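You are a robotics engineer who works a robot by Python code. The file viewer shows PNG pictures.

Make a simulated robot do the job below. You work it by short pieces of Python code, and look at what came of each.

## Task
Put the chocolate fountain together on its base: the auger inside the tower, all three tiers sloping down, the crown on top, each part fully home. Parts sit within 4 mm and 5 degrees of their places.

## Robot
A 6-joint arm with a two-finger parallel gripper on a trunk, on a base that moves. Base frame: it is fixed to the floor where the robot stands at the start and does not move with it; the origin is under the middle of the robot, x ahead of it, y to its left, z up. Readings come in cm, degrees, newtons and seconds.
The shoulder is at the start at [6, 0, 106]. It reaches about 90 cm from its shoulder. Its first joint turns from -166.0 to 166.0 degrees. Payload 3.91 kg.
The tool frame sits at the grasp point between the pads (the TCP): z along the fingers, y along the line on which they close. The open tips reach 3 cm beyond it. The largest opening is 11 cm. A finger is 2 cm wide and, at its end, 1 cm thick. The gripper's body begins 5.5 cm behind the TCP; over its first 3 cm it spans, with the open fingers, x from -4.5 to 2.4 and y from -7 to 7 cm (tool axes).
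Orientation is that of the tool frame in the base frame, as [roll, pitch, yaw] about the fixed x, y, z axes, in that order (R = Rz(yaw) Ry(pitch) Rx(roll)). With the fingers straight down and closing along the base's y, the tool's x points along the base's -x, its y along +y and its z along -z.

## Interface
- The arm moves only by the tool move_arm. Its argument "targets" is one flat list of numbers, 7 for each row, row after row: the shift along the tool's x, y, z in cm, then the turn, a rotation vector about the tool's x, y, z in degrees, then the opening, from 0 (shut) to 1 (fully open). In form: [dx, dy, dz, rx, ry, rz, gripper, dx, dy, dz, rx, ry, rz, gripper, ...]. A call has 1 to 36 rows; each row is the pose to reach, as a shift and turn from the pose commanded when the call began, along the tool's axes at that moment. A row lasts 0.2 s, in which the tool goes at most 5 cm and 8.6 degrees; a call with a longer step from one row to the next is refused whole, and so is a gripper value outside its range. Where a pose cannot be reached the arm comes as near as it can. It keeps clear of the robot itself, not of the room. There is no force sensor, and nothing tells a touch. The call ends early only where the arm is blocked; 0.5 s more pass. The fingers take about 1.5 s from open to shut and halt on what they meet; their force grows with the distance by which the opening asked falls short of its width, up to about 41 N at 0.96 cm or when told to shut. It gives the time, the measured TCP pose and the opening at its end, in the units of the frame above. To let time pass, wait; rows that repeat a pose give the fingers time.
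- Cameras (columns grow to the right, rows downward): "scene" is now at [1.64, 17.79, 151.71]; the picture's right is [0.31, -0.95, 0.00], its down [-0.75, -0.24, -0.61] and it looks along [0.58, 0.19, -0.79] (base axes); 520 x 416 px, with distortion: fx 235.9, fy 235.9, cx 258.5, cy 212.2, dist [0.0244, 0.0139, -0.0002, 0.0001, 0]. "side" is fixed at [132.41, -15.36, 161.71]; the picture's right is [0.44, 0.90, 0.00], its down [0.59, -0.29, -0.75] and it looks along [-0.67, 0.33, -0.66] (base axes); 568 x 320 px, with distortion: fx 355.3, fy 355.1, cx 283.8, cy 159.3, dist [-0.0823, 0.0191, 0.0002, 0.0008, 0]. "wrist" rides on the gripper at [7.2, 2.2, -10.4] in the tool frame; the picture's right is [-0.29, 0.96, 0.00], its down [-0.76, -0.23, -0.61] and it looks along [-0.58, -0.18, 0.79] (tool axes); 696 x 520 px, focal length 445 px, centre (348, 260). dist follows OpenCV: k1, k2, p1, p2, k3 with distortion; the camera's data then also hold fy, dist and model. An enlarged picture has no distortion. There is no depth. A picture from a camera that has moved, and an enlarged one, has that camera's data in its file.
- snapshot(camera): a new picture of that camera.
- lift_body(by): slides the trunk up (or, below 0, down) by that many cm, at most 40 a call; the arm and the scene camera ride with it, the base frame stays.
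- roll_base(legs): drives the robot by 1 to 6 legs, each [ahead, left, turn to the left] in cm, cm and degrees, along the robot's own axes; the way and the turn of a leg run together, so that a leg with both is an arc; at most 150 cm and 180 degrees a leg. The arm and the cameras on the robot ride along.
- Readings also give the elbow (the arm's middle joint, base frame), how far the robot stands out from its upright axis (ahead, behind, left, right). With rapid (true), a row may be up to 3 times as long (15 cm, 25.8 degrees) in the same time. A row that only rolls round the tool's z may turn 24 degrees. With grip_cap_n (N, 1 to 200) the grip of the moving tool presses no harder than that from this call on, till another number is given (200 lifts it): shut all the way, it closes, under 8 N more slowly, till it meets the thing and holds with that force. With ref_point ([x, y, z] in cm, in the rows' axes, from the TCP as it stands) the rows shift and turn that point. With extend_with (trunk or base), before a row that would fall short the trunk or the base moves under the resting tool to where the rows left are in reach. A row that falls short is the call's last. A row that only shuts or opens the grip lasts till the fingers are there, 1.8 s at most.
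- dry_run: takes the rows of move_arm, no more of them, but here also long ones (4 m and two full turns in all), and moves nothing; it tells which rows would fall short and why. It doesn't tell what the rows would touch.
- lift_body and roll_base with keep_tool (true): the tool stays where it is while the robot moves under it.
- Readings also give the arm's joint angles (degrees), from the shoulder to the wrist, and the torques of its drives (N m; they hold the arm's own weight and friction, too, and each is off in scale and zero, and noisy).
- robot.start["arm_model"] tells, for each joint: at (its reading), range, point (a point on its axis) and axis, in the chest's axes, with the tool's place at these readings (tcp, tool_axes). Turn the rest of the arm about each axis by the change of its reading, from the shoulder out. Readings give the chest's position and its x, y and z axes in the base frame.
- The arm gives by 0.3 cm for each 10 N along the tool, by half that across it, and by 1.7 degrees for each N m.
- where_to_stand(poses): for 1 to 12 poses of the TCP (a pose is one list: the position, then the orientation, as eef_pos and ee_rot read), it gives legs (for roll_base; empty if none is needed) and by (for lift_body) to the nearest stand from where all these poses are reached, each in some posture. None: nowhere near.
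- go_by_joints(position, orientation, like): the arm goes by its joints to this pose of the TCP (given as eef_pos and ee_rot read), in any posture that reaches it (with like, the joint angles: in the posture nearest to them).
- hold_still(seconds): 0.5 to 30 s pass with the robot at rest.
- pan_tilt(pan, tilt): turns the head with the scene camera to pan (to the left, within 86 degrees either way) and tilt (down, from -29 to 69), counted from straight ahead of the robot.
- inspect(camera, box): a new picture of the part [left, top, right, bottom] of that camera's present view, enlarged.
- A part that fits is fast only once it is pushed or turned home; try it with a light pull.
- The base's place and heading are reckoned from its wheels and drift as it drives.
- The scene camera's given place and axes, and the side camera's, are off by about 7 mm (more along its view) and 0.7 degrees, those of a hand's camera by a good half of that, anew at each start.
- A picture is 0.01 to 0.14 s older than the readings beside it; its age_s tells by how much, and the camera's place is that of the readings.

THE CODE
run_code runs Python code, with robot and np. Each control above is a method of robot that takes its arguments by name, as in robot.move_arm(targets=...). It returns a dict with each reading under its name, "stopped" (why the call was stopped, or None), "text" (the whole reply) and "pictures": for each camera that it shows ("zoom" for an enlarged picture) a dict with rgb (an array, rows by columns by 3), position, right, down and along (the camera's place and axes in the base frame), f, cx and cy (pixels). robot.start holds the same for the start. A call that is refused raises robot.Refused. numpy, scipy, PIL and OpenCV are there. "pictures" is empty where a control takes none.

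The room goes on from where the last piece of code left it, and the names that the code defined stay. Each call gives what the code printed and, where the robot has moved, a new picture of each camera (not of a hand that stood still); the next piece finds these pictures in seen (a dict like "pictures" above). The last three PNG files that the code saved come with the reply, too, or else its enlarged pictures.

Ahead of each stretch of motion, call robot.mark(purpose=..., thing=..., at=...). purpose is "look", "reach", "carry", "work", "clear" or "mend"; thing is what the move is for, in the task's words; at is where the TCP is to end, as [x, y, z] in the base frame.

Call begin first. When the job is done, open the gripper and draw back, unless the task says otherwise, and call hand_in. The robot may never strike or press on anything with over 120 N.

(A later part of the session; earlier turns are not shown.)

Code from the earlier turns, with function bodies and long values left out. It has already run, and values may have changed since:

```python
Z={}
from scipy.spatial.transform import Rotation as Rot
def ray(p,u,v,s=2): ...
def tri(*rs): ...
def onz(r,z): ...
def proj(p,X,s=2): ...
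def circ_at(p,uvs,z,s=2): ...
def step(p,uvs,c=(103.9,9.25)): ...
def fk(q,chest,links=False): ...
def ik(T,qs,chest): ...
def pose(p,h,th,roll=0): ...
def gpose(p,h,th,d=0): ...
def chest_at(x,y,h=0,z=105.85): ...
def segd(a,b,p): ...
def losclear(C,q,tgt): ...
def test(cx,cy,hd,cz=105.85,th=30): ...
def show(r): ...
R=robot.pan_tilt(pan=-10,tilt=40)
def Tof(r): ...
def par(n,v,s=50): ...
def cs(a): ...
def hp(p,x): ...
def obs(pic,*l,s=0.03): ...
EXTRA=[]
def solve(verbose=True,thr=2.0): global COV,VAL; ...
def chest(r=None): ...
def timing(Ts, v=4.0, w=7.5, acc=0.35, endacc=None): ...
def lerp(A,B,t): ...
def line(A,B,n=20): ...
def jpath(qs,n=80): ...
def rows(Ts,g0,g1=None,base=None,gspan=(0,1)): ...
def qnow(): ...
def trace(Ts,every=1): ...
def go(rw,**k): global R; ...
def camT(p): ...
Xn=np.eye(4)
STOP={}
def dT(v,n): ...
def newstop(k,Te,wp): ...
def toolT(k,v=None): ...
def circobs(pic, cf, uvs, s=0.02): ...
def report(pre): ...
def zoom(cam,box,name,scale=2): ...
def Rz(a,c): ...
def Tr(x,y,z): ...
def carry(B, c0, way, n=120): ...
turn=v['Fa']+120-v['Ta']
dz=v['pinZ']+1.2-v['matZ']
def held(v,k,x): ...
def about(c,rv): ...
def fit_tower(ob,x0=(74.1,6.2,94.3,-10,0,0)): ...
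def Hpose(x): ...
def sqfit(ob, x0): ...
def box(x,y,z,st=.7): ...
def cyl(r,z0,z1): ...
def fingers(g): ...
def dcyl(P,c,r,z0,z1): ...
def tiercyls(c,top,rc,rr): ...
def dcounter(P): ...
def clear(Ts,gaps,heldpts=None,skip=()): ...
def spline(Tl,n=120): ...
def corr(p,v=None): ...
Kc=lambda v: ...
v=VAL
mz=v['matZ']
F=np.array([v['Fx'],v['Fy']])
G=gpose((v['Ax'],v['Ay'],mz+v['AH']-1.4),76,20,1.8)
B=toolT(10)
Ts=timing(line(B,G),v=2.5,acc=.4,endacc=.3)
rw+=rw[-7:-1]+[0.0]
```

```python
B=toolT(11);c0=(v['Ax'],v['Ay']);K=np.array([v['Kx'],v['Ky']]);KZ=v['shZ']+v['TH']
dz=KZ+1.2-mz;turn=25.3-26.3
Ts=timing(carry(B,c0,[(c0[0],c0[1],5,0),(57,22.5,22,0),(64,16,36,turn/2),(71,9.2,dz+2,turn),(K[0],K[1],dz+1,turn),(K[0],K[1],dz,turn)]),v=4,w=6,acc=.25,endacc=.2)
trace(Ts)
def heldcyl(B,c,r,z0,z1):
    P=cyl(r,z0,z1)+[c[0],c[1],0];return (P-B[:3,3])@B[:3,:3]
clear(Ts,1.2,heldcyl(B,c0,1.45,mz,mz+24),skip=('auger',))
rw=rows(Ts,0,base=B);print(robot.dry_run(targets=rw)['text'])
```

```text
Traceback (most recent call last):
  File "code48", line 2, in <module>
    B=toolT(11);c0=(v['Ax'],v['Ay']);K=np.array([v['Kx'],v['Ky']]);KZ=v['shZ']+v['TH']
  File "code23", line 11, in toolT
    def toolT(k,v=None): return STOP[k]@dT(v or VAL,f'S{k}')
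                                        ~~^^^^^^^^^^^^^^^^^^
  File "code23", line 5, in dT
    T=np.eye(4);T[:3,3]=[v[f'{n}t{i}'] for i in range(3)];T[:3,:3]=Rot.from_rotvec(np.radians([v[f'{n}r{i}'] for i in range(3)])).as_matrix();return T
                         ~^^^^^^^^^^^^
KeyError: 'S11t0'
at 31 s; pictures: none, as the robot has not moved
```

```python
def newstop(k,Te,wp):
    STOP[k]=lerp(Te,camT(wp)@np.linalg.inv(Xn),.5)
    for i in range(3):
        par(f'S{k}t{i}',0,.07);par(f'S{k}r{i}',0,.1);VAL[f'S{k}t{i}']=0;VAL[f'S{k}r{i}']=0
newstop(11,Tof(R),Z['w11_auger'])
v=VAL
B=toolT(11);c0=(v['Ax'],v['Ay']);K=np.array([v['Kx'],v['Ky']]);KZ=v['shZ']+v['TH']
dz=KZ+1.2-mz;turn=25.3-26.3
Ts=timing(carry(B,c0,[(c0[0],c0[1],5,0),(57,22.5,22,0),(64,16,36,turn/2),(71,9.2,dz+2,turn),(K[0],K[1],dz+1,turn),(K[0],K[1],dz,turn)]),v=4,w=6,acc=.25,endacc=.2)
trace(Ts)
def heldcyl(B,c,r,z0,z1):
    P=cyl(r,z0,z1)+[c[0],c[1],0];return (P-B[:3,3])@B[:3,:3]
clear(Ts,1.2,heldcyl(B,c0,1.45,mz,mz+24),skip=('auger',))
rw=rows(Ts,0,base=B);print(robot.dry_run(targets=rw)['text'])
```

```text
0 [ 54.1  23.3 109.6] [-14.   7. 128. 116.  40.  42.] 0.0 wr [ 49.   5. 117.] cam [ 54.  16. 120.] fa 24.8
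1 [ 54.1  23.3 111.2] [-14.   4. 127. 112.  38.  48.] 0.0 wr [ 49.   5. 118.] cam [ 54.  16. 122.] fa 24.8
2 [ 54.1  23.3 113.7] [-14.   0. 124. 104.  36.  58.] 0.0 wr [ 49.   5. 121.] cam [ 54.  16. 124.] fa 24.8
3 [ 54.2  23.2 117.2] [-13.  -4. 121.  93.  35.  71.] 0.0 wr [ 49.   5. 124.] cam [ 55.  16. 128.] fa 24.9
4 [ 54.6  22.8 120.9] [-12.  -7. 116.  82.  37.  85.] 0.0 wr [ 50.   4. 128.] cam [ 55.  15. 131.] fa 25.3
5 [ 55.2  22.2 124.6] [-10.  -9. 111.  73.  40.  95.] 0.0 wr [ 50.   4. 132.] cam [ 56.  15. 135.] fa 26.0
6 [ 56.   21.5 128.2] [ -7. -10. 106.  67.  45. 103.] 0.0 wr [ 51.   3. 135.] cam [ 56.  14. 138.] fa 27.1
7 [ 56.9  20.7 131.7] [ -5. -11. 100.  63.  50. 109.] 0.0 wr [ 52.   2. 139.] cam [ 57.  13. 142.] fa 28.5
8 [ 58.   19.7 135.1] [ -1. -10.  93.  60.  56. 113.] 0.0 wr [ 53.   1. 142.] cam [ 58.  12. 145.] fa 30.2
9 [ 59.3  18.5 138.4] [  3.  -9.  87.  59.  61. 116.] 0.0 wr [ 55.  -0. 145.] cam [ 60.  11. 149.] fa 31.9
10 [ 60.9  17.  141.4] [  7.  -6.  80.  59.  67. 119.] 0.0 wr [ 56.  -2. 148.] cam [ 61.   9. 152.] fa 33.7
11 [ 62.8  15.2 144.1] [ 12.  -3.  73.  60.  73. 120.] 0.0 wr [ 58.  -3. 151.] cam [ 63.   8. 154.] fa 35.5
12 [ 65.1  13.  146.2] [ 17.   0.  66.  62.  79. 121.] 0.0 wr [ 60.  -6. 153.] cam [ 65.   5. 157.] fa 37.0
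13 [ 67.5  10.7 147.9] [ 21.   5.  59.  64.  84. 121.] 0.0 wr [ 62.  -8. 155.] cam [ 68.   3. 158.] fa 38.5
14 [ 69.9   8.3 148.8] [ 26.   9.  53.  66.  88. 122.] 0.0 wr [ 65. -10. 156.] cam [ 70.   1. 159.] fa 39.2
15 [ 71.9   6.4 148.7] [ 29.  12.  49.  67.  90. 121.] 0.0 wr [ 67. -12. 156.] cam [ 72.  -1. 159.] fa 39.0
16 [ 73.3   5.1 148.3] [ 31.  15.  47.  68.  92. 120.] 0.0 wr [ 68. -14. 155.] cam [ 74.  -3. 159.] fa 38.7
17 [ 73.8   4.6 147.4] [ 31.  15.  49.  68.  91. 118.] 0.0 wr [ 69. -14. 154.] cam [ 74.  -3. 158.] fa 38.2
18 [ 73.8   4.6 146.8] [ 31.  14.  50.  68.  91. 117.] 0.0 wr [ 69. -14. 154.] cam [ 74.  -3. 157.] fa 37.9
{('held', 'table'): (0.6, 0), ('held', 'tower'): (1.2, 18)}
every row is in reach
at 31 s; pictures: scene, wrist, side
```

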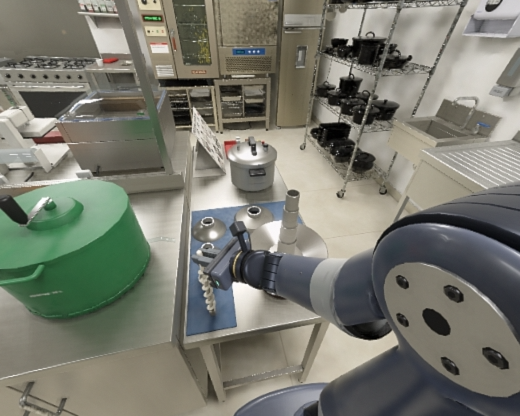

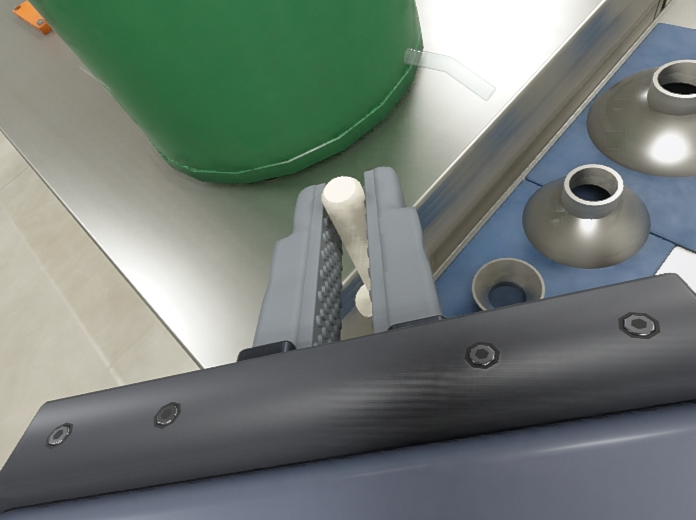

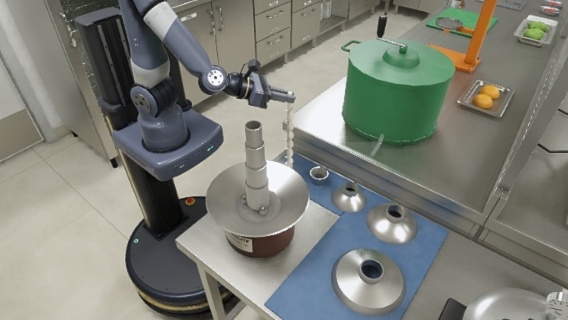

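```python
robot.mark(purpose='carry',thing='auger',at=Ts[-1][:3,3].round(1).tolist())
go(rw);Tn=Ts[-1];print(Tn[:3,3])
zoom('scene',[270,165,318,205],'s12_sock')
zoom('side',[222,92,282,137],'d12_sock')
zoom('scene',[255,40,375,205],'s12_all')
newstop(12,Tof(R),seen['wrist'])
```

```text
{'stopped': None, 'time_s': 36.3, 'eef_pos': [73.72, 4.43, 146.56], 'ee_rot': [179.8, -70.1, 74.9], 'finger_gap': 1.2, 'joint angles': [31.3, 14.2, 0.0, 50.6, 68.4, 91.0, 116.4], 'joint torques': [-0.21, -16.44, -0.35, -10.67, 0.75, -0.45, -0.01], 'robot x, y, heading': [25.88, -12.51, 24.6], 'chest position': [25.83, -12.21, 105.92]}
[ 73.76   4.64 146.83]
s12_sock (417, 520, 3) 2463.4 [ 22.79   1.48 153.52] 
d12_sock (319, 568, 3) 2496.4 [132.41 -15.36 161.71] 
s12_all (417, 520, 3) 606.8 [ 22.79   1.48 153.52]
at 36 s; pictures: scene, wrist, side, s12_sock.png, d12_sock.png, s12_all.png
```

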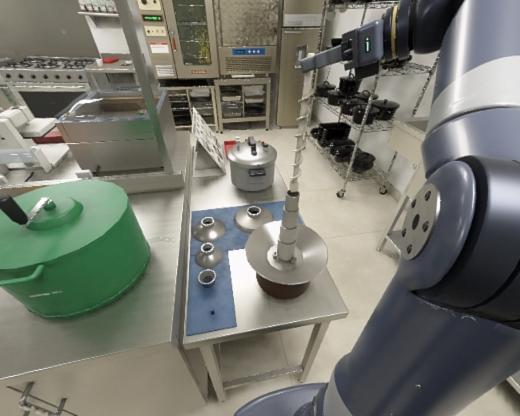

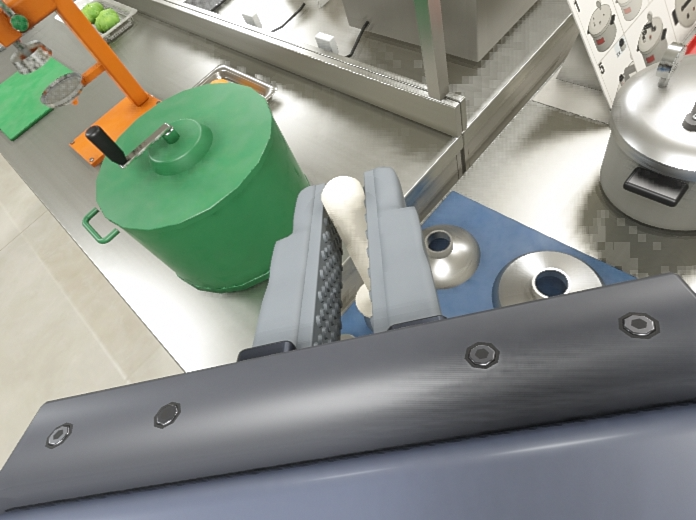

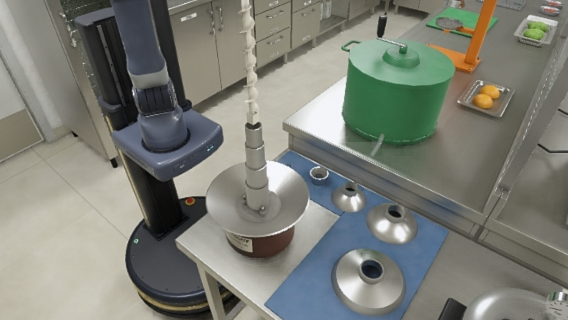

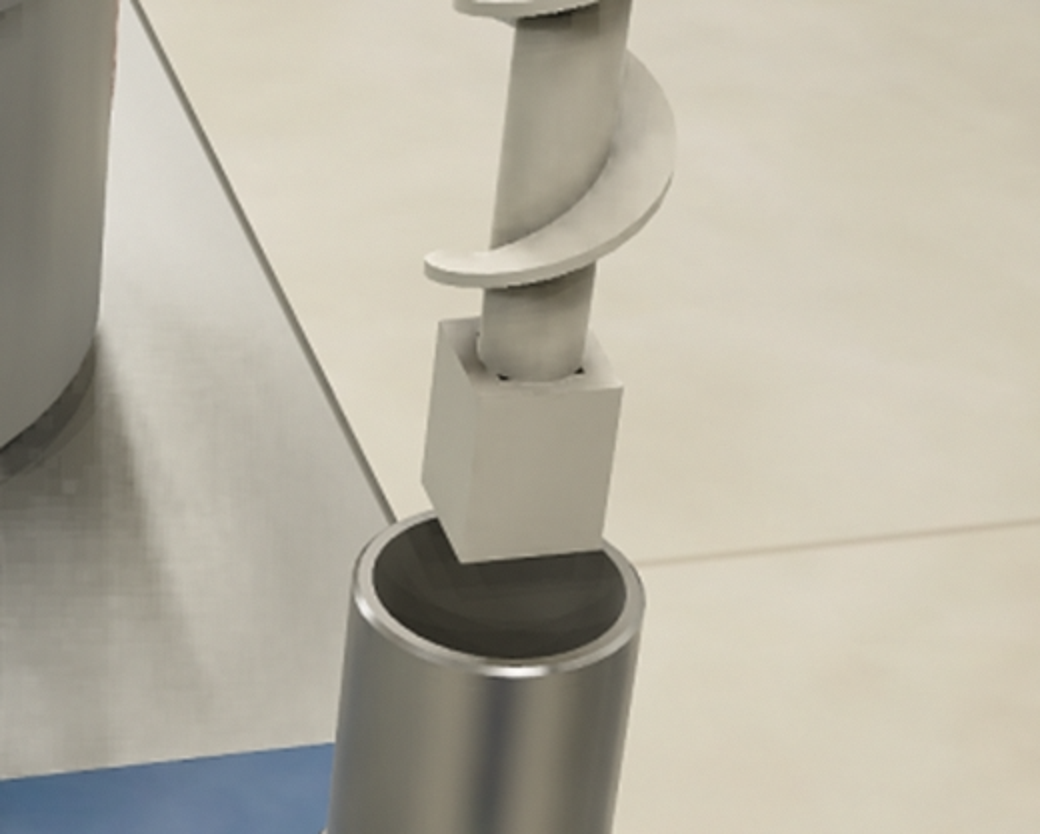

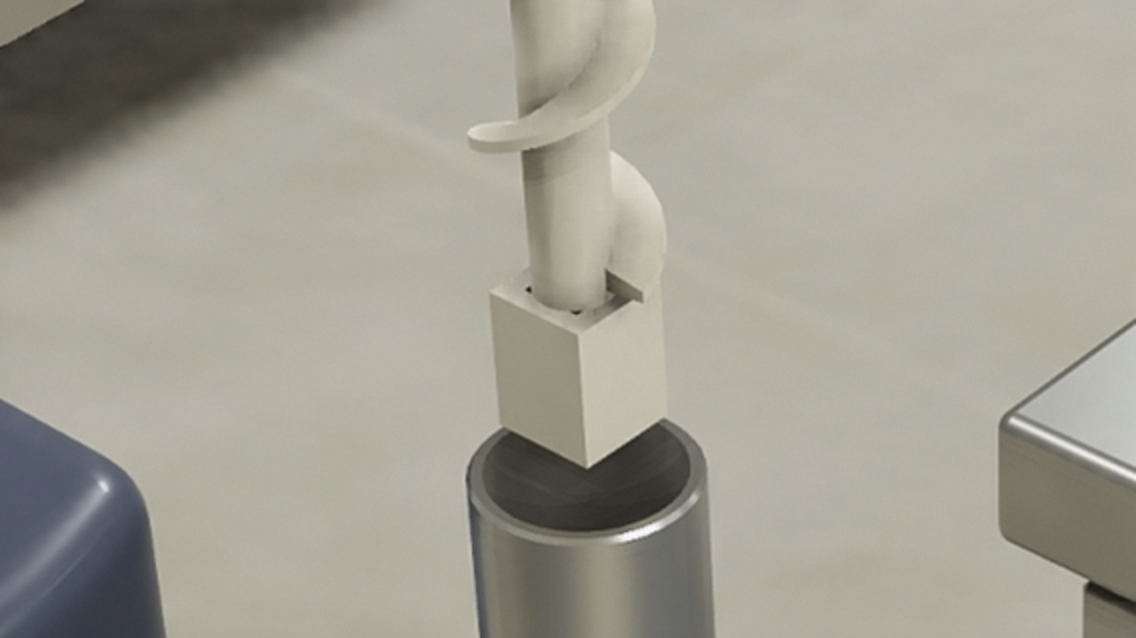

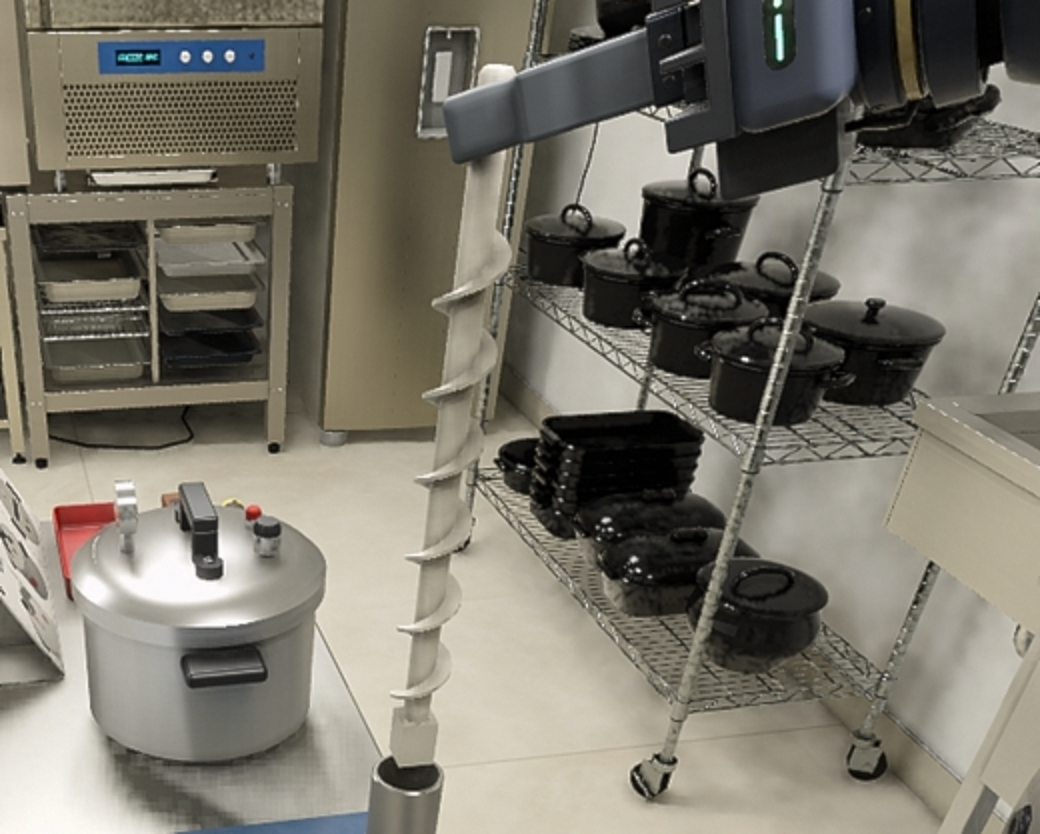

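```python
so=sqfit([('s12_sock',1,0,462,563),('s12_sock',2,0,602,548),('s12_sock',0,0,422,482),('s12_sock',0,1,440,322),('s12_sock',2,1,623,385),
 ('d12_sock',2,1,490,291),('d12_sock',3,1,581,335),('d12_sock',0,0,667,417),('d12_sock',3,0,588,468),('d12_sock',2,0,500,425)],[74,6.2,24,1.8,118,120.4])
print(K,KZ)
print(circ_at(corr(Z['s12_sock']),[(373,575),(400,535),(626,598),(596,641),(516,660),(421,637)],KZ),circ_at(corr(Z['d12_sock']),[(482,472),(690,467),(650,518),(588,531),(515,515)],KZ))
top=np.linalg.inv(toolT(11))@np.r_[v['Ax'],v['Ay'],mz+v['AH'],1]
p=corr(Z['w11_auger']);tw=onz(ray(p,490,404),mz+v['AH']);print('top at grip',tw)
top=np.linalg.inv(toolT(11))@np.r_[tw,1];print(top,toolT(12)@top)
print(proj(corr(Z['s12_all']),(toolT(12)@top)[:3]))
zoom('scene',[192,290,232,322],'s12_mat')
zoom('scene',[285,40,345,85],'s12_top')
print(proj(corr(Z['s12_top']),(toolT(12)@top)[:3]))
```

```text
[ 74.22   6.22  25.68   1.78 118.03 120.43] [ 0.01  0.   -0.01  0.01  0.    0.    0.   -0.02  0.02  0.01  0.01  0.02
 -0.02 -0.    0.01 -0.03  0.01  0.01  0.02  0.  ]
[74.12  6.23] 117.04859963271917
(array([74.09,  6.23]), np.float64(1.58), array([ 0.01, -0.  , -0.  ,  0.01,  0.  , -0.01])) (array([74.14,  6.24]), np.float64(1.59), array([ 0.02, -0.02,  0.03, -0.  , -0.03]))
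top at grip [ 54.48  25.   109.84]
[ 1.4  -0.    1.33  1.  ] [ 64.3   15.56 128.62   1.  ]
[[172.17 640.02]]
s12_mat (417, 520, 3) 3075.9 [ 22.79   1.48 153.52] 
s12_top (417, 520, 3) 2065.8 [ 22.79   1.48 153.52] 
[[-657.49 2211.37]]
at 36 s; pictures: s12_mat.png, s12_top.png
```

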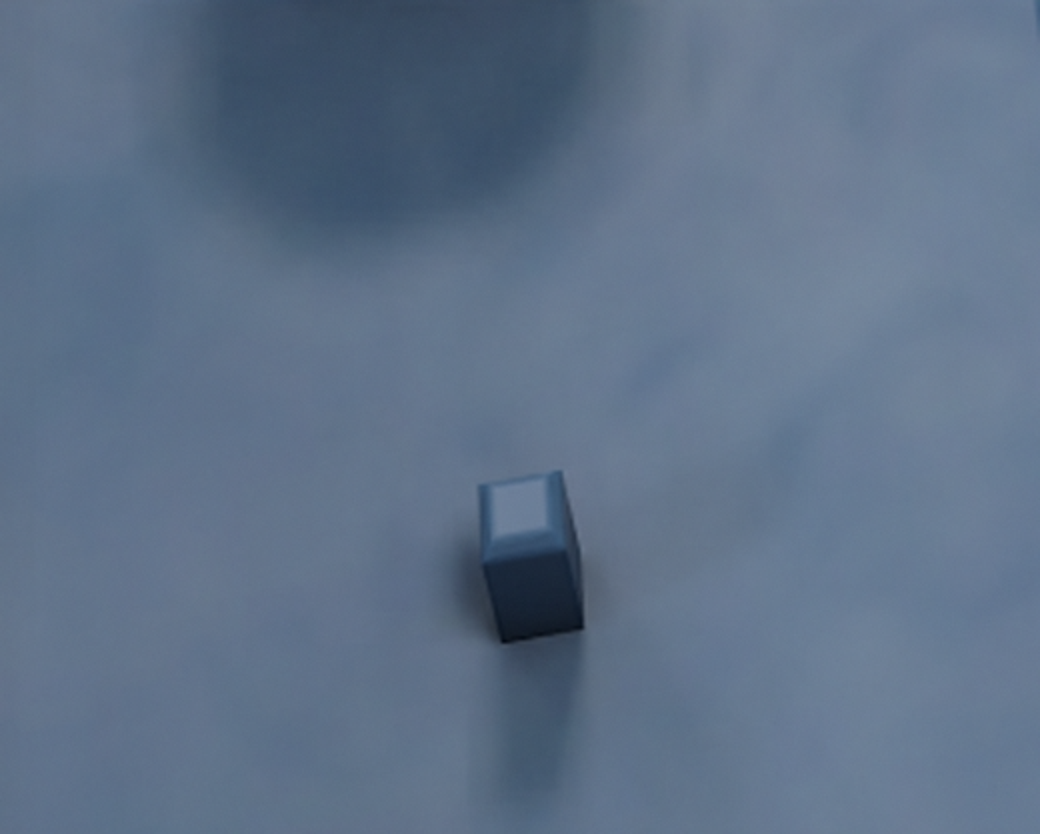

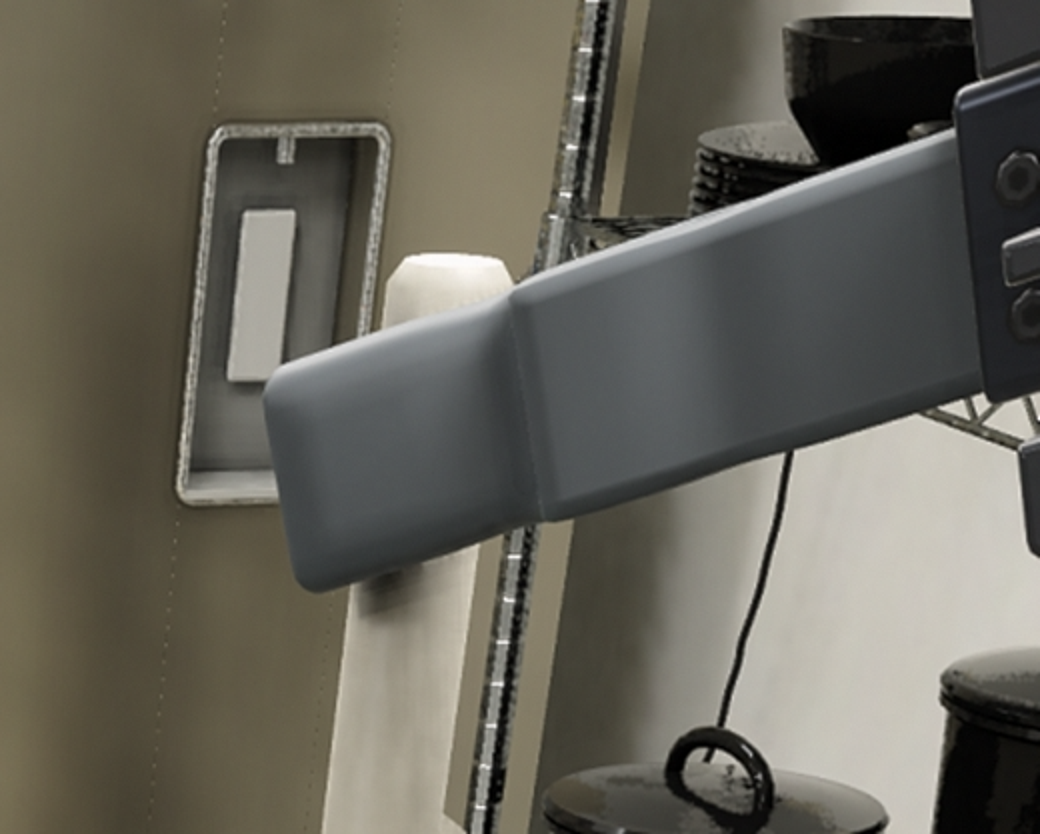

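```python
newstop(12,Tof(R),R['pictures']['wrist'])
tp=(toolT(12)@top)[:3];print(tp)
p=corr(Z['s12_top']);print(proj(p,tp))
o,d=ray(p,454,260);print(o+d*((tp[0]-o[0])/d[0]))
```

```text
Traceback (most recent call last):
  File "code52", line 2, in <module>
    newstop(12,Tof(R),R['pictures']['wrist'])
                      ~~~~~~~~~~~~~^^^^^^^^^
KeyError: 'wrist'
at 36 s; pictures: none, as the robot has not moved
```

```python
def wsnap(): return robot.snapshot(camera='wrist')['pictures']['wrist']
newstop(12,Tof(R),wsnap())
tp=(toolT(12)@top)[:3];print(tp)
p=corr(Z['s12_top']);print(proj(p,tp))
o,d=ray(p,454,260);print(o+d*((tp[0]-o[0])/d[0]))
```

```text
[ 74.18   6.18 147.45]
[[458.06 251.45]]
[ 74.18   6.21 147.37]
at 36 s; pictures: none, as the robot has not moved
```

```python
B=toolT(12)
Cc=Tr(K[0]-74.21,K[1]-6.22,0)@Rz(25.26-25.68,(74.21,6.22))
Ts=[Tr(0,0,-z)@Cc@B for z in(.3,.8,1.5,2.4,3.4,4.4,5.3,6)]
robot.mark(purpose='carry',thing='auger',at=(Tr(0,0,-26.8)@Cc@B)[:3,3].round(1).tolist())
go(rows(Ts,0,base=B));Tn=Ts[-1];print(Tn[:3,3])
zoom('scene',[270,165,318,205],'s13_sock')
zoom('side',[222,92,282,137],'d13_sock')
```

```text
{'stopped': None, 'time_s': 38.3, 'eef_pos': [73.63, 4.57, 140.7], 'ee_rot': [179.9, -70.0, 74.3], 'finger_gap': 1.2, 'joint angles': [31.3, 11.1, 0.0, 64.6, 68.4, 86.5, 106.5], 'joint torques': [-0.28, -15.86, 0.0, -11.29, 0.76, -0.33, 0.01], 'robot x, y, heading': [25.88, -12.51, 24.6], 'chest position': [25.83, -12.21, 105.92]}
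[ 73.63   4.53 140.58]
s13_sock (417, 520, 3) 2463.4 [ 22.78   1.48 153.52] 
d13_sock (319, 568, 3) 2496.4 [132.41 -15.36 161.71]
at 38 s; pictures: scene, wrist, side, s13_sock.png, d13_sock.png
```

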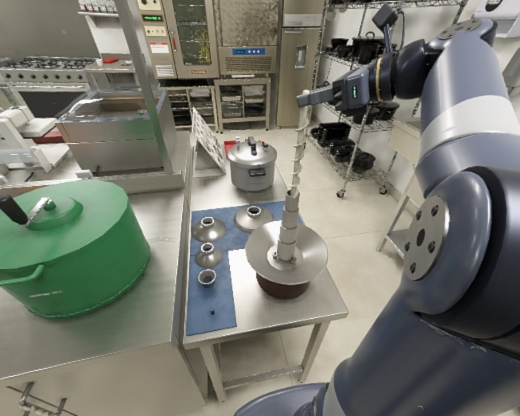

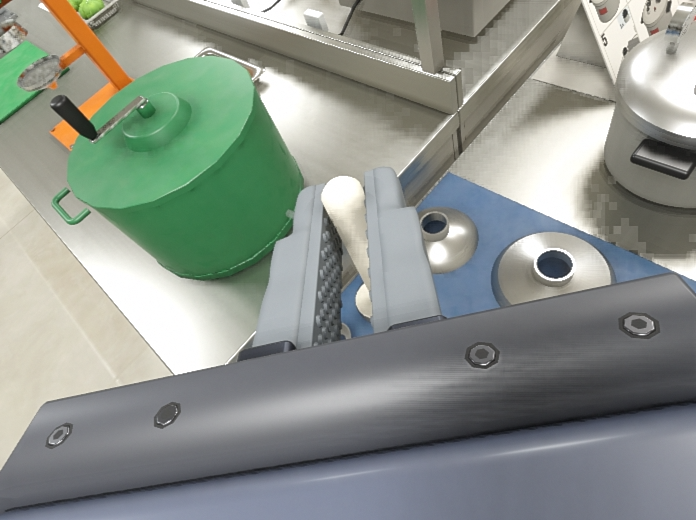

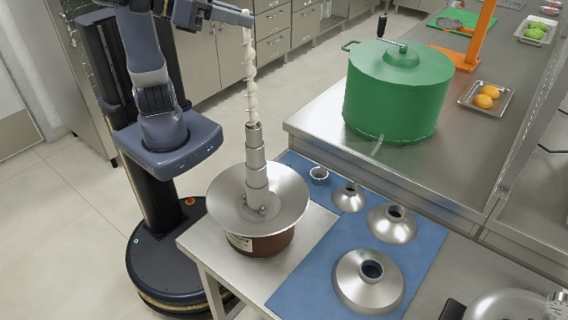

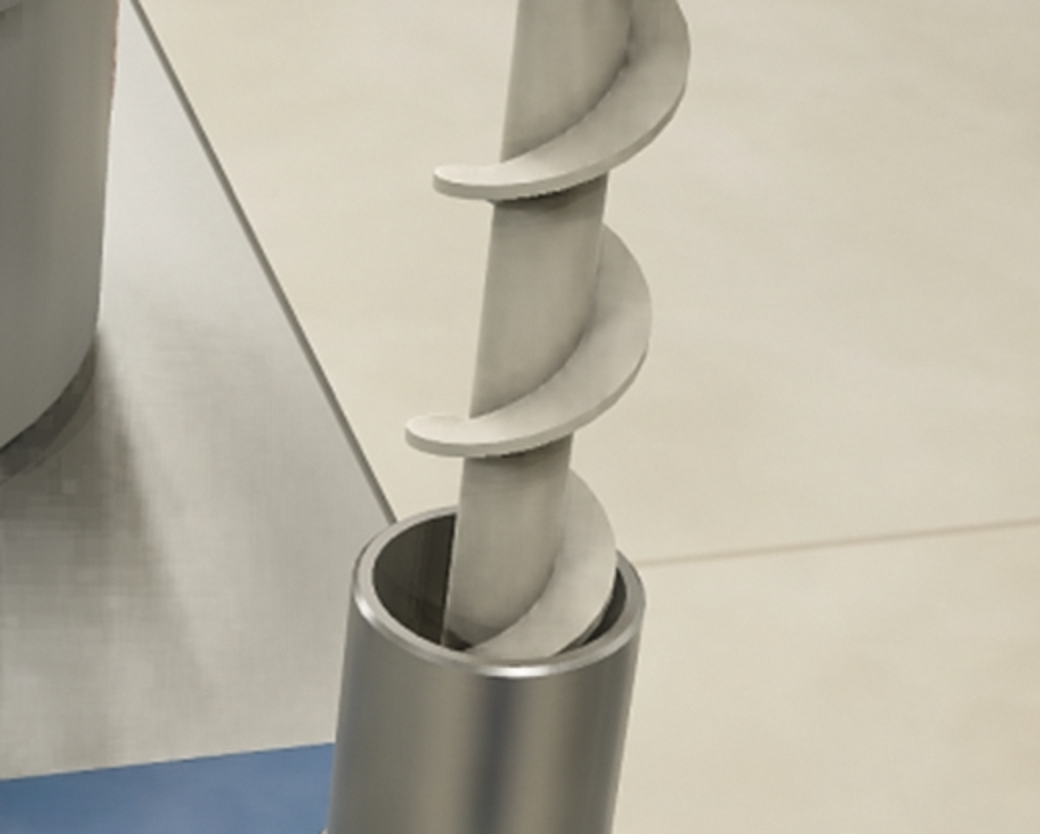

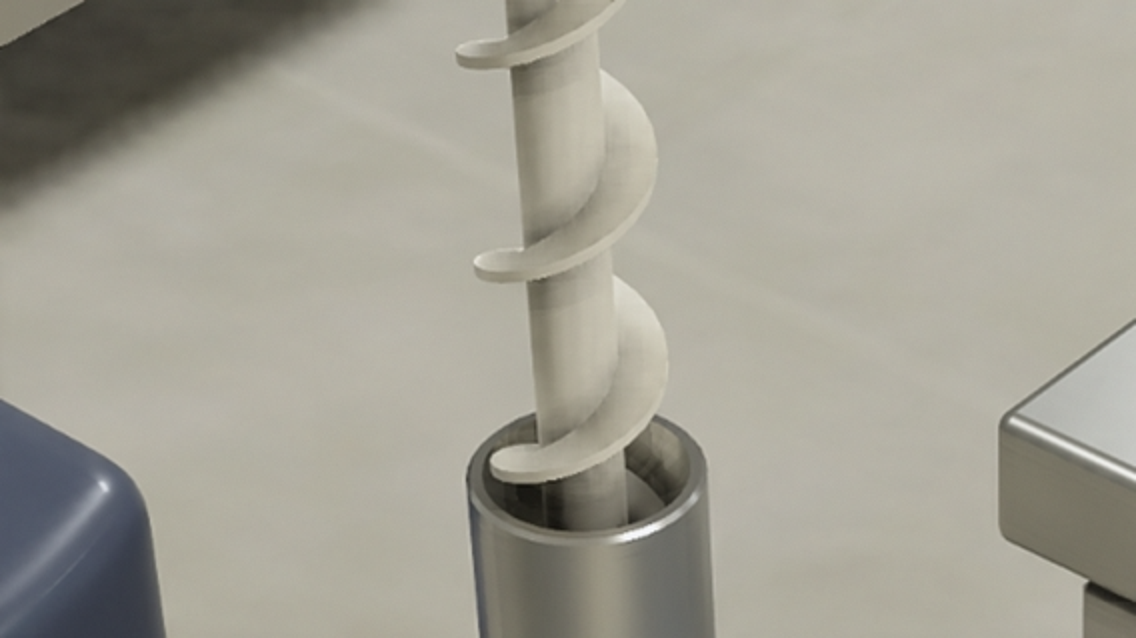

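```python
B=Tn
Ts=timing(line(B,Tr(0,0,-18.2)@B),v=1.8,acc=.3,endacc=.25)
go(rows(Ts,0,base=B));Tn=Ts[-1];print(Tn[:3,3])
zoom('scene',[268,155,328,205],'s14_top')
zoom('side',[215,85,285,140],'d14_top')
zoom('wrist',[270,100,500,330],'w14_auger')
newstop(14,Tof(R),Z['w14_auger'])
```

```text
{'stopped': None, 'time_s': 41.4, 'eef_pos': [73.51, 4.34, 122.76], 'ee_rot': [-179.4, -69.9, 73.7], 'finger_gap': 1.2, 'joint angles': [31.6, 14.0, 0.0, 92.2, 72.8, 76.5, 77.6], 'joint torques': [0.58, -16.68, -0.23, -9.57, 0.74, 0.13, 0.01], 'robot x, y, heading': [25.88, -12.51, 24.6], 'chest position': [25.73, -12.32, 106.06]}
[ 73.63   4.53 122.38]
s14_top (417, 520, 3) 1972.3 [ 22.79   1.49 153.52] 
d14_top (319, 568, 3) 2038.3 [132.41 -15.36 161.71] 
w14_auger (520, 696, 3) 1007.1 [ 73.7   -3.23 133.04]
at 41 s; pictures: scene, wrist, side, s14_top.png, d14_top.png, w14_auger.png
```

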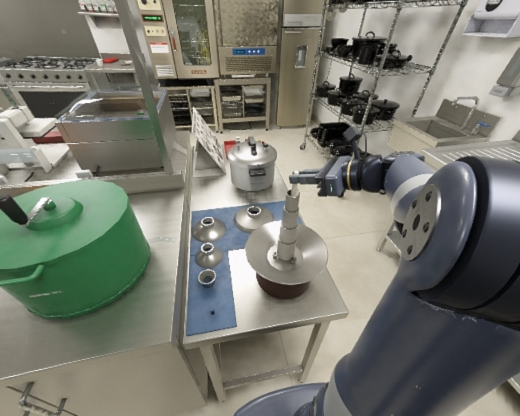

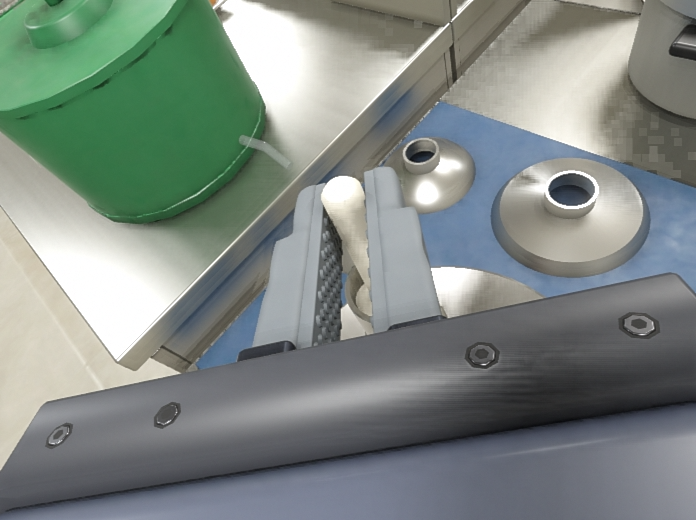

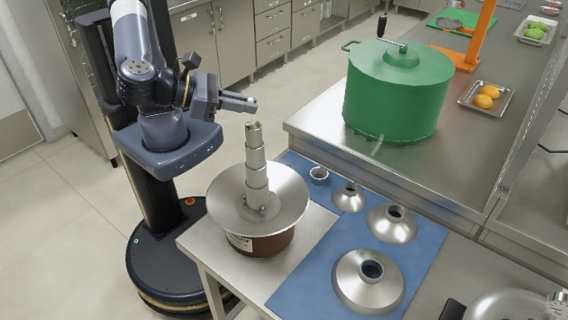

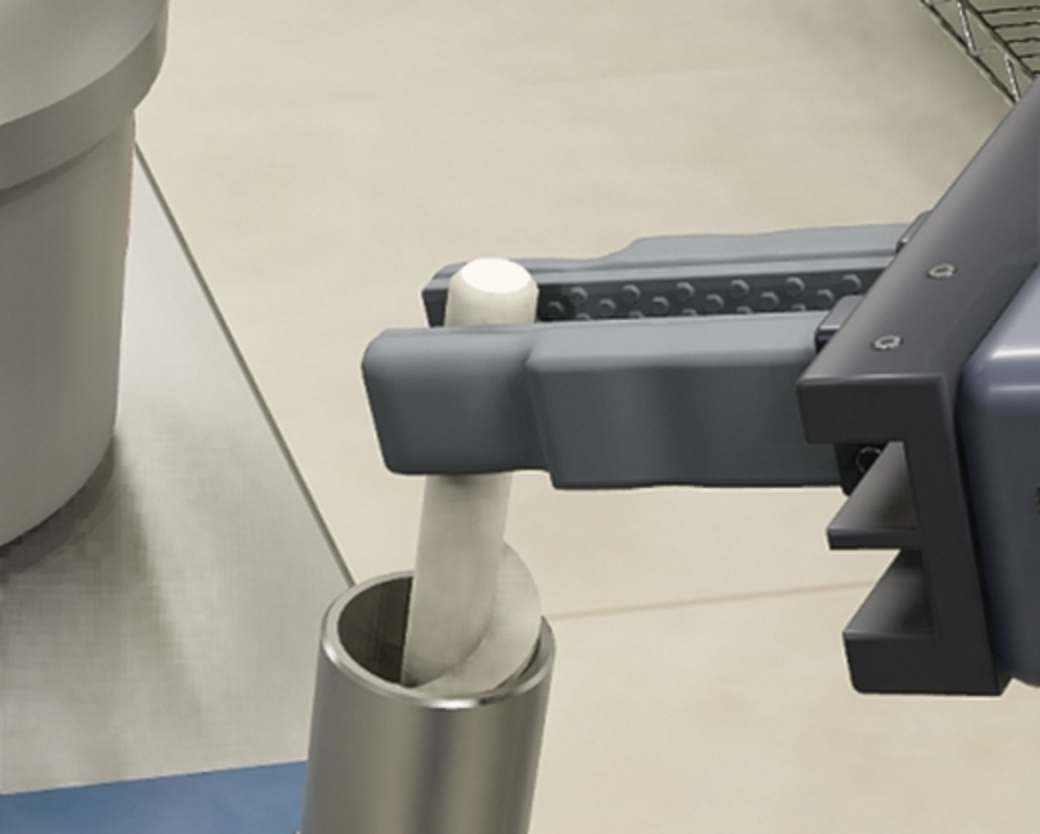

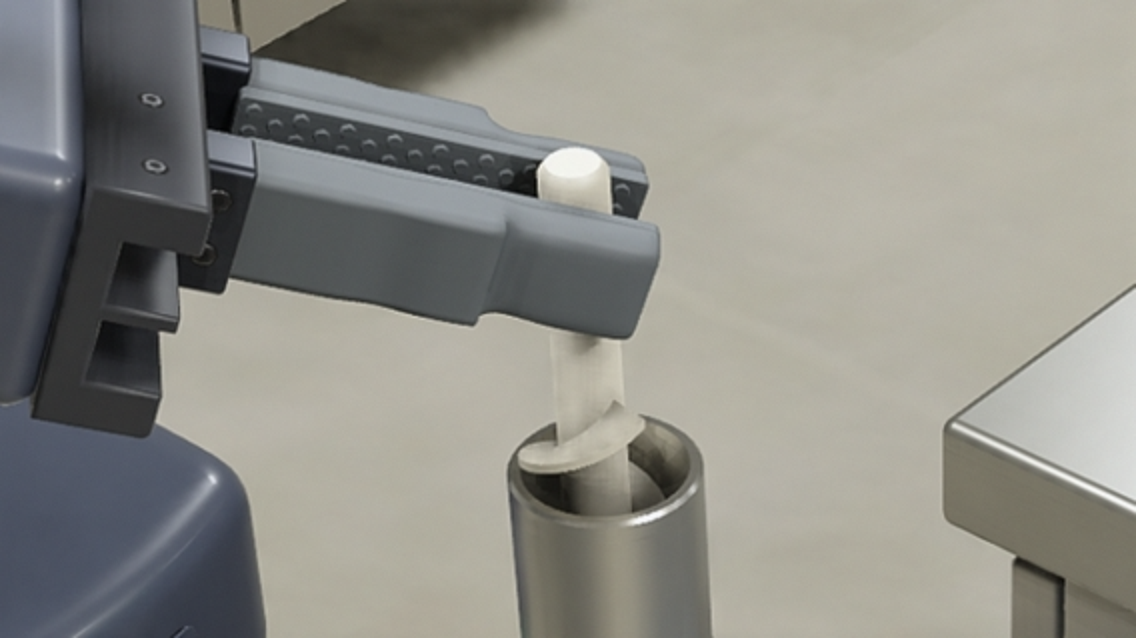

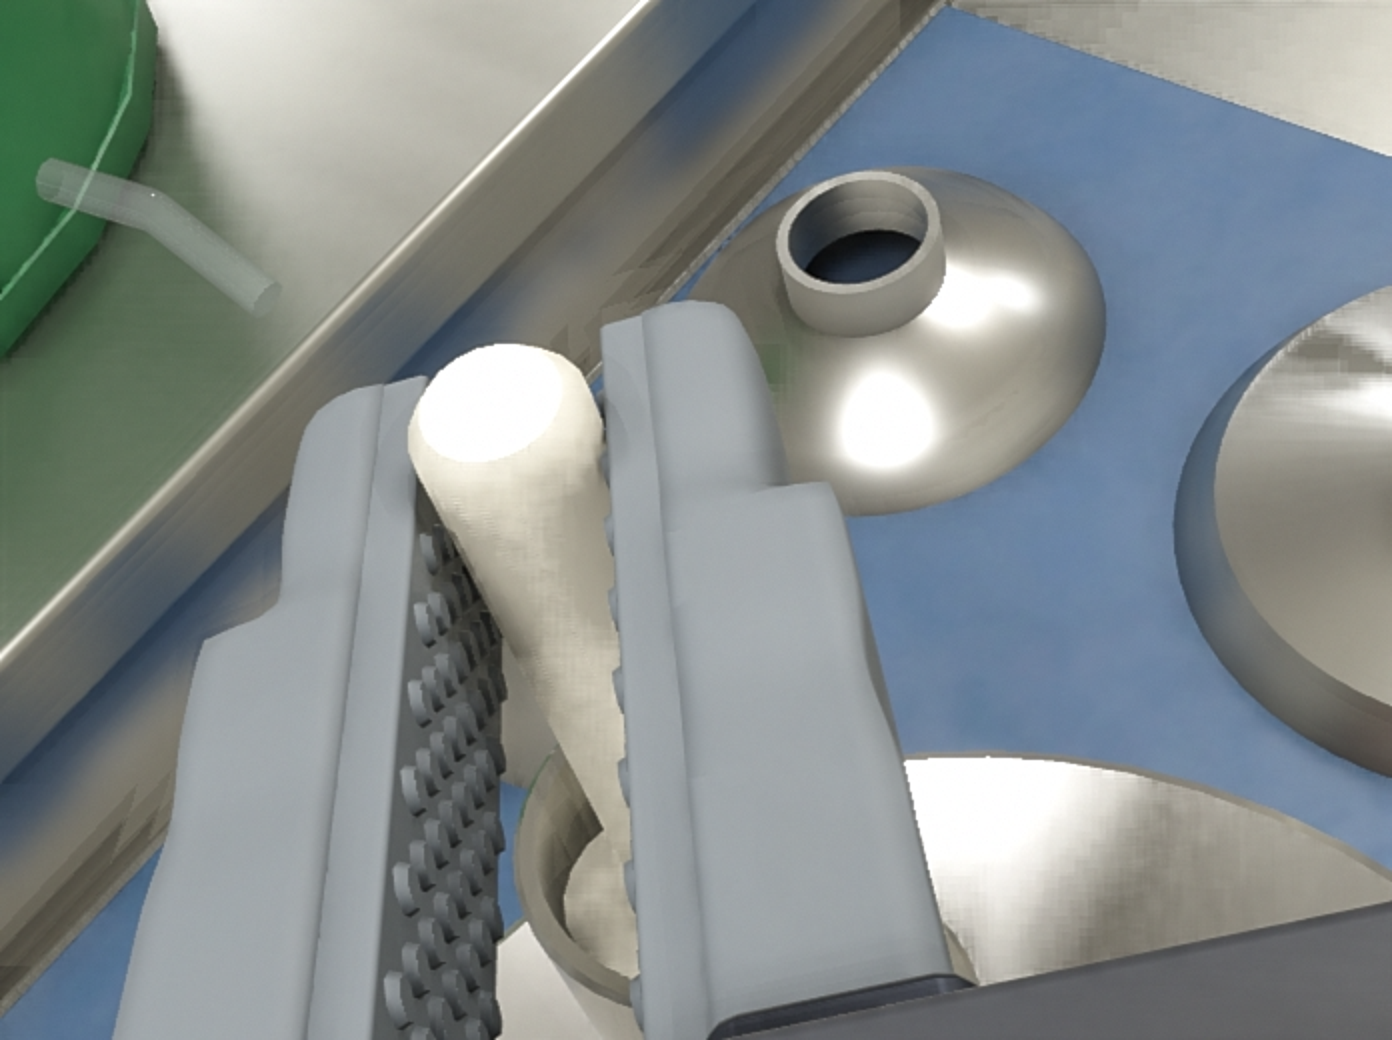

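```python
obs('s14_top',('spni',942,270),('spno',887,343));obs('d14_top',('sppi',152,99),('sppo',155,166))
obs('w14_auger',('m2',947,7),('t2',858,231),s=.05)
zoom('wrist',[490,140,670,280],'w14_t1')
solve(False);report(('S14',))
T14=toolT(14)
print('top by stereo',tri(ray(corr(Z['s14_top']),495,275),ray(corr(Z['d14_top']),573,162)))
foot_t=np.linalg.inv(toolT(12))@np.r_[74.22,6.22,118.03,1]
print('top',T14@top,'foot',T14@foot_t, 'K',K)
print(np.degrees(Rot.from_matrix(T14[:3,:3]@toolT(12)[:3,:3].T).as_rotvec()))
print(circ_at(corr(Z['s14_top']),[(337,623),(365,590),(540,645),(500,689),(450,698),(385,680)],KZ),circ_at(corr(Z['d14_top']),[(690,464),(658,504),(607,516),(548,503),(520,470)],KZ))
```

```text
w14_t1 (520, 696, 3) 1654.5 [ 73.7   -3.23 133.04] 
chi2 143.0817686266212 n 345
  big ('s4_pins', 'pinA') [ 0.01 -0.05]
  big ('s4_pins', 'pinB') [ 0.05 -0.07]
S14t0=0.01(0.04), S14r0=0.01(0.06), S14t1=0.01(0.04), S14r1=0.08(0.06), S14t2=-0.03(0.04), S14r2=0.02(0.09)
top by stereo (array([ 73.98,   6.04, 123.62]), [0.01, 0.01])
top [ 73.98   6.03 123.62   1.  ] foot [73.83  6.08 94.2   1.  ] K [74.12  6.23]
[ 0.03  0.36 -0.47]
(array([74.09,  6.2 ]), np.float64(1.6), array([ 0.01,  0.01, -0.02,  0.01,  0.05, -0.06])) (array([74.09,  6.23]), np.float64(1.59), array([-0.01,  0.02,  0.01, -0.03,  0.02]))
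at 41 s; pictures: w14_t1.png
```

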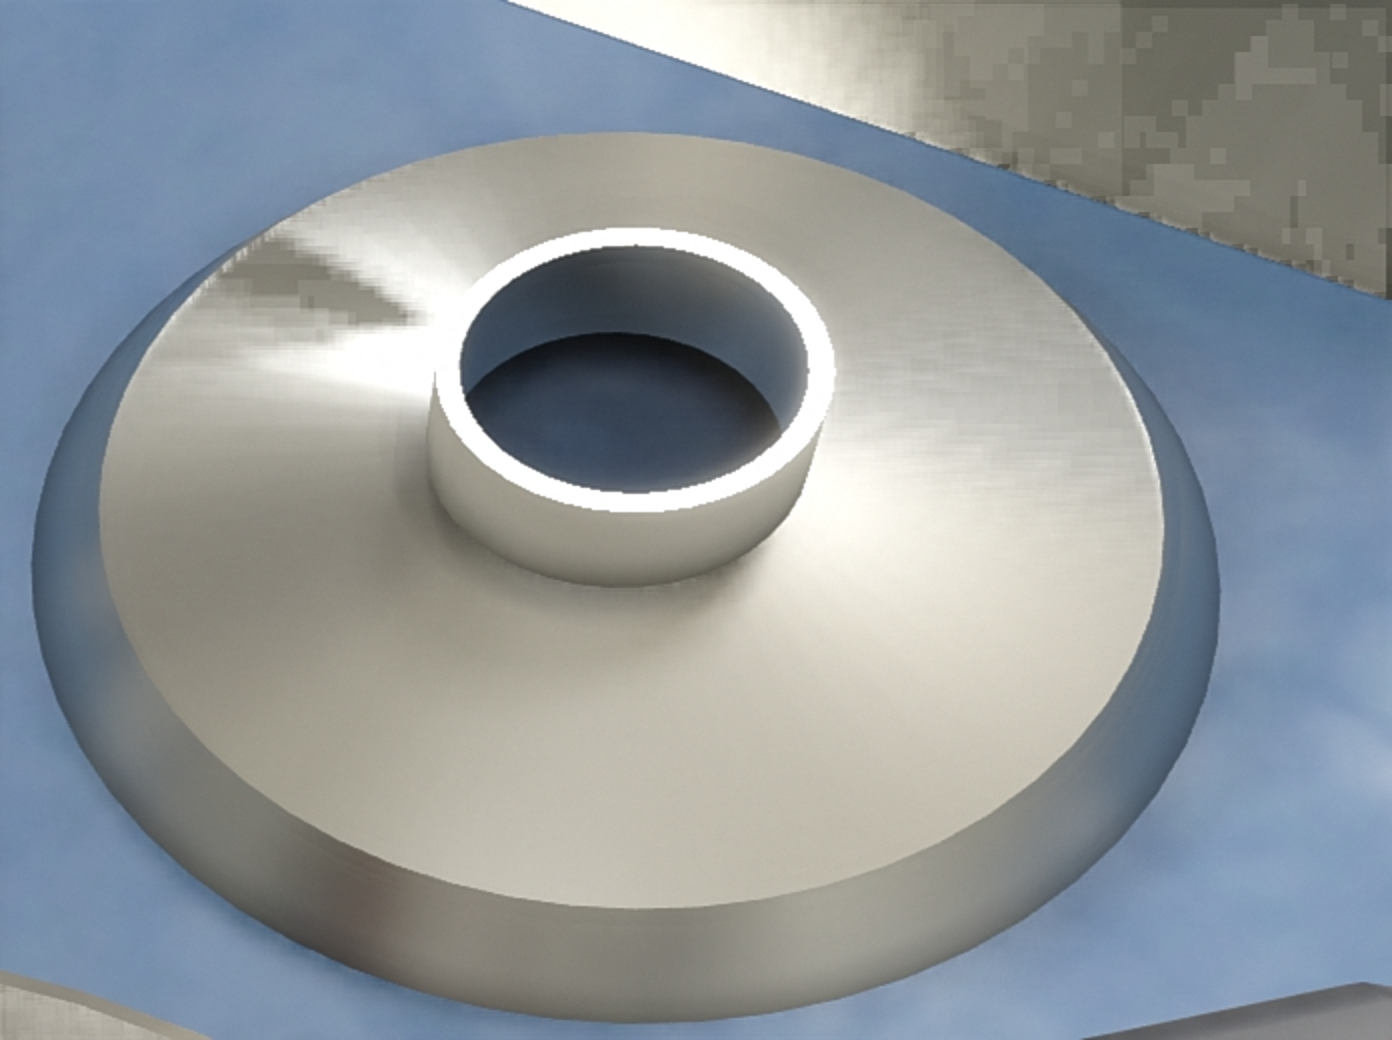

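```python
circobs('w14_t1',lambda v:(v['t1x'],v['t1y'],v['matZ']+v['colH'],v['c1i']),[(461,366),(510,280),(635,245),(760,283),(808,370),(758,457),(632,493),(510,455)],s=.03)
solve(False);T14=toolT(14)
tp=(T14@top)[:3];ft=(T14@foot_t)[:3];print(tp,ft)
def plumb(tp,ft,c,dz):
    a=(tp-ft)/np.linalg.norm(tp-ft);rv=np.degrees(np.cross(a,[0,0,1]))
    return Tr(c[0]-tp[0],c[1]-tp[1],dz)@about(tp,rv)
Tn=plumb(tp,ft,F,-.5)@T14
Ts=[lerp(T14,Tn,t) for t in(.35,.7,1,1)]
go(rows(Ts,0,base=T14));print(Tn[:3,3])
zoom('scene',[268,155,328,205],'s15_top')
zoom('side',[215,85,285,140],'d15_top')
zoom('wrist',[380,80,670,290],'w15_t')
newstop(15,Tof(R),Z['w15_t'])
```

```text
chi2 145.57798191078905 n 353
  big ('s4_pins', 'pinA') [ 0.01 -0.05]
  big ('s4_pins', 'pinB') [ 0.05 -0.07]
[ 73.98   6.02 123.62] [73.85  6.07 94.2 ]
{'stopped': None, 'time_s': 42.3, 'eef_pos': [73.51, 4.64, 122.25], 'ee_rot': [179.5, -70.1, 74.6], 'finger_gap': 1.2, 'joint angles': [31.2, 14.3, 0.0, 92.8, 73.2, 75.7, 76.4], 'joint torques': [-0.39, -15.67, 0.03, -9.93, 0.83, 0.23, -0.01], 'robot x, y, heading': [25.88, -12.51, 24.6], 'chest position': [25.72, -12.33, 106.06]}
[ 73.64   4.56 122.26]
s15_top (417, 520, 3) 1972.3 [ 22.79   1.48 153.52] 
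d15_top (319, 568, 3) 2038.3 [132.41 -15.36 161.71] 
w15_t (520, 696, 3) 1069.1 [ 73.65  -2.99 132.55]
at 42 s; pictures: scene, wrist, side, s15_top.png, d15_top.png, w15_t.png
```

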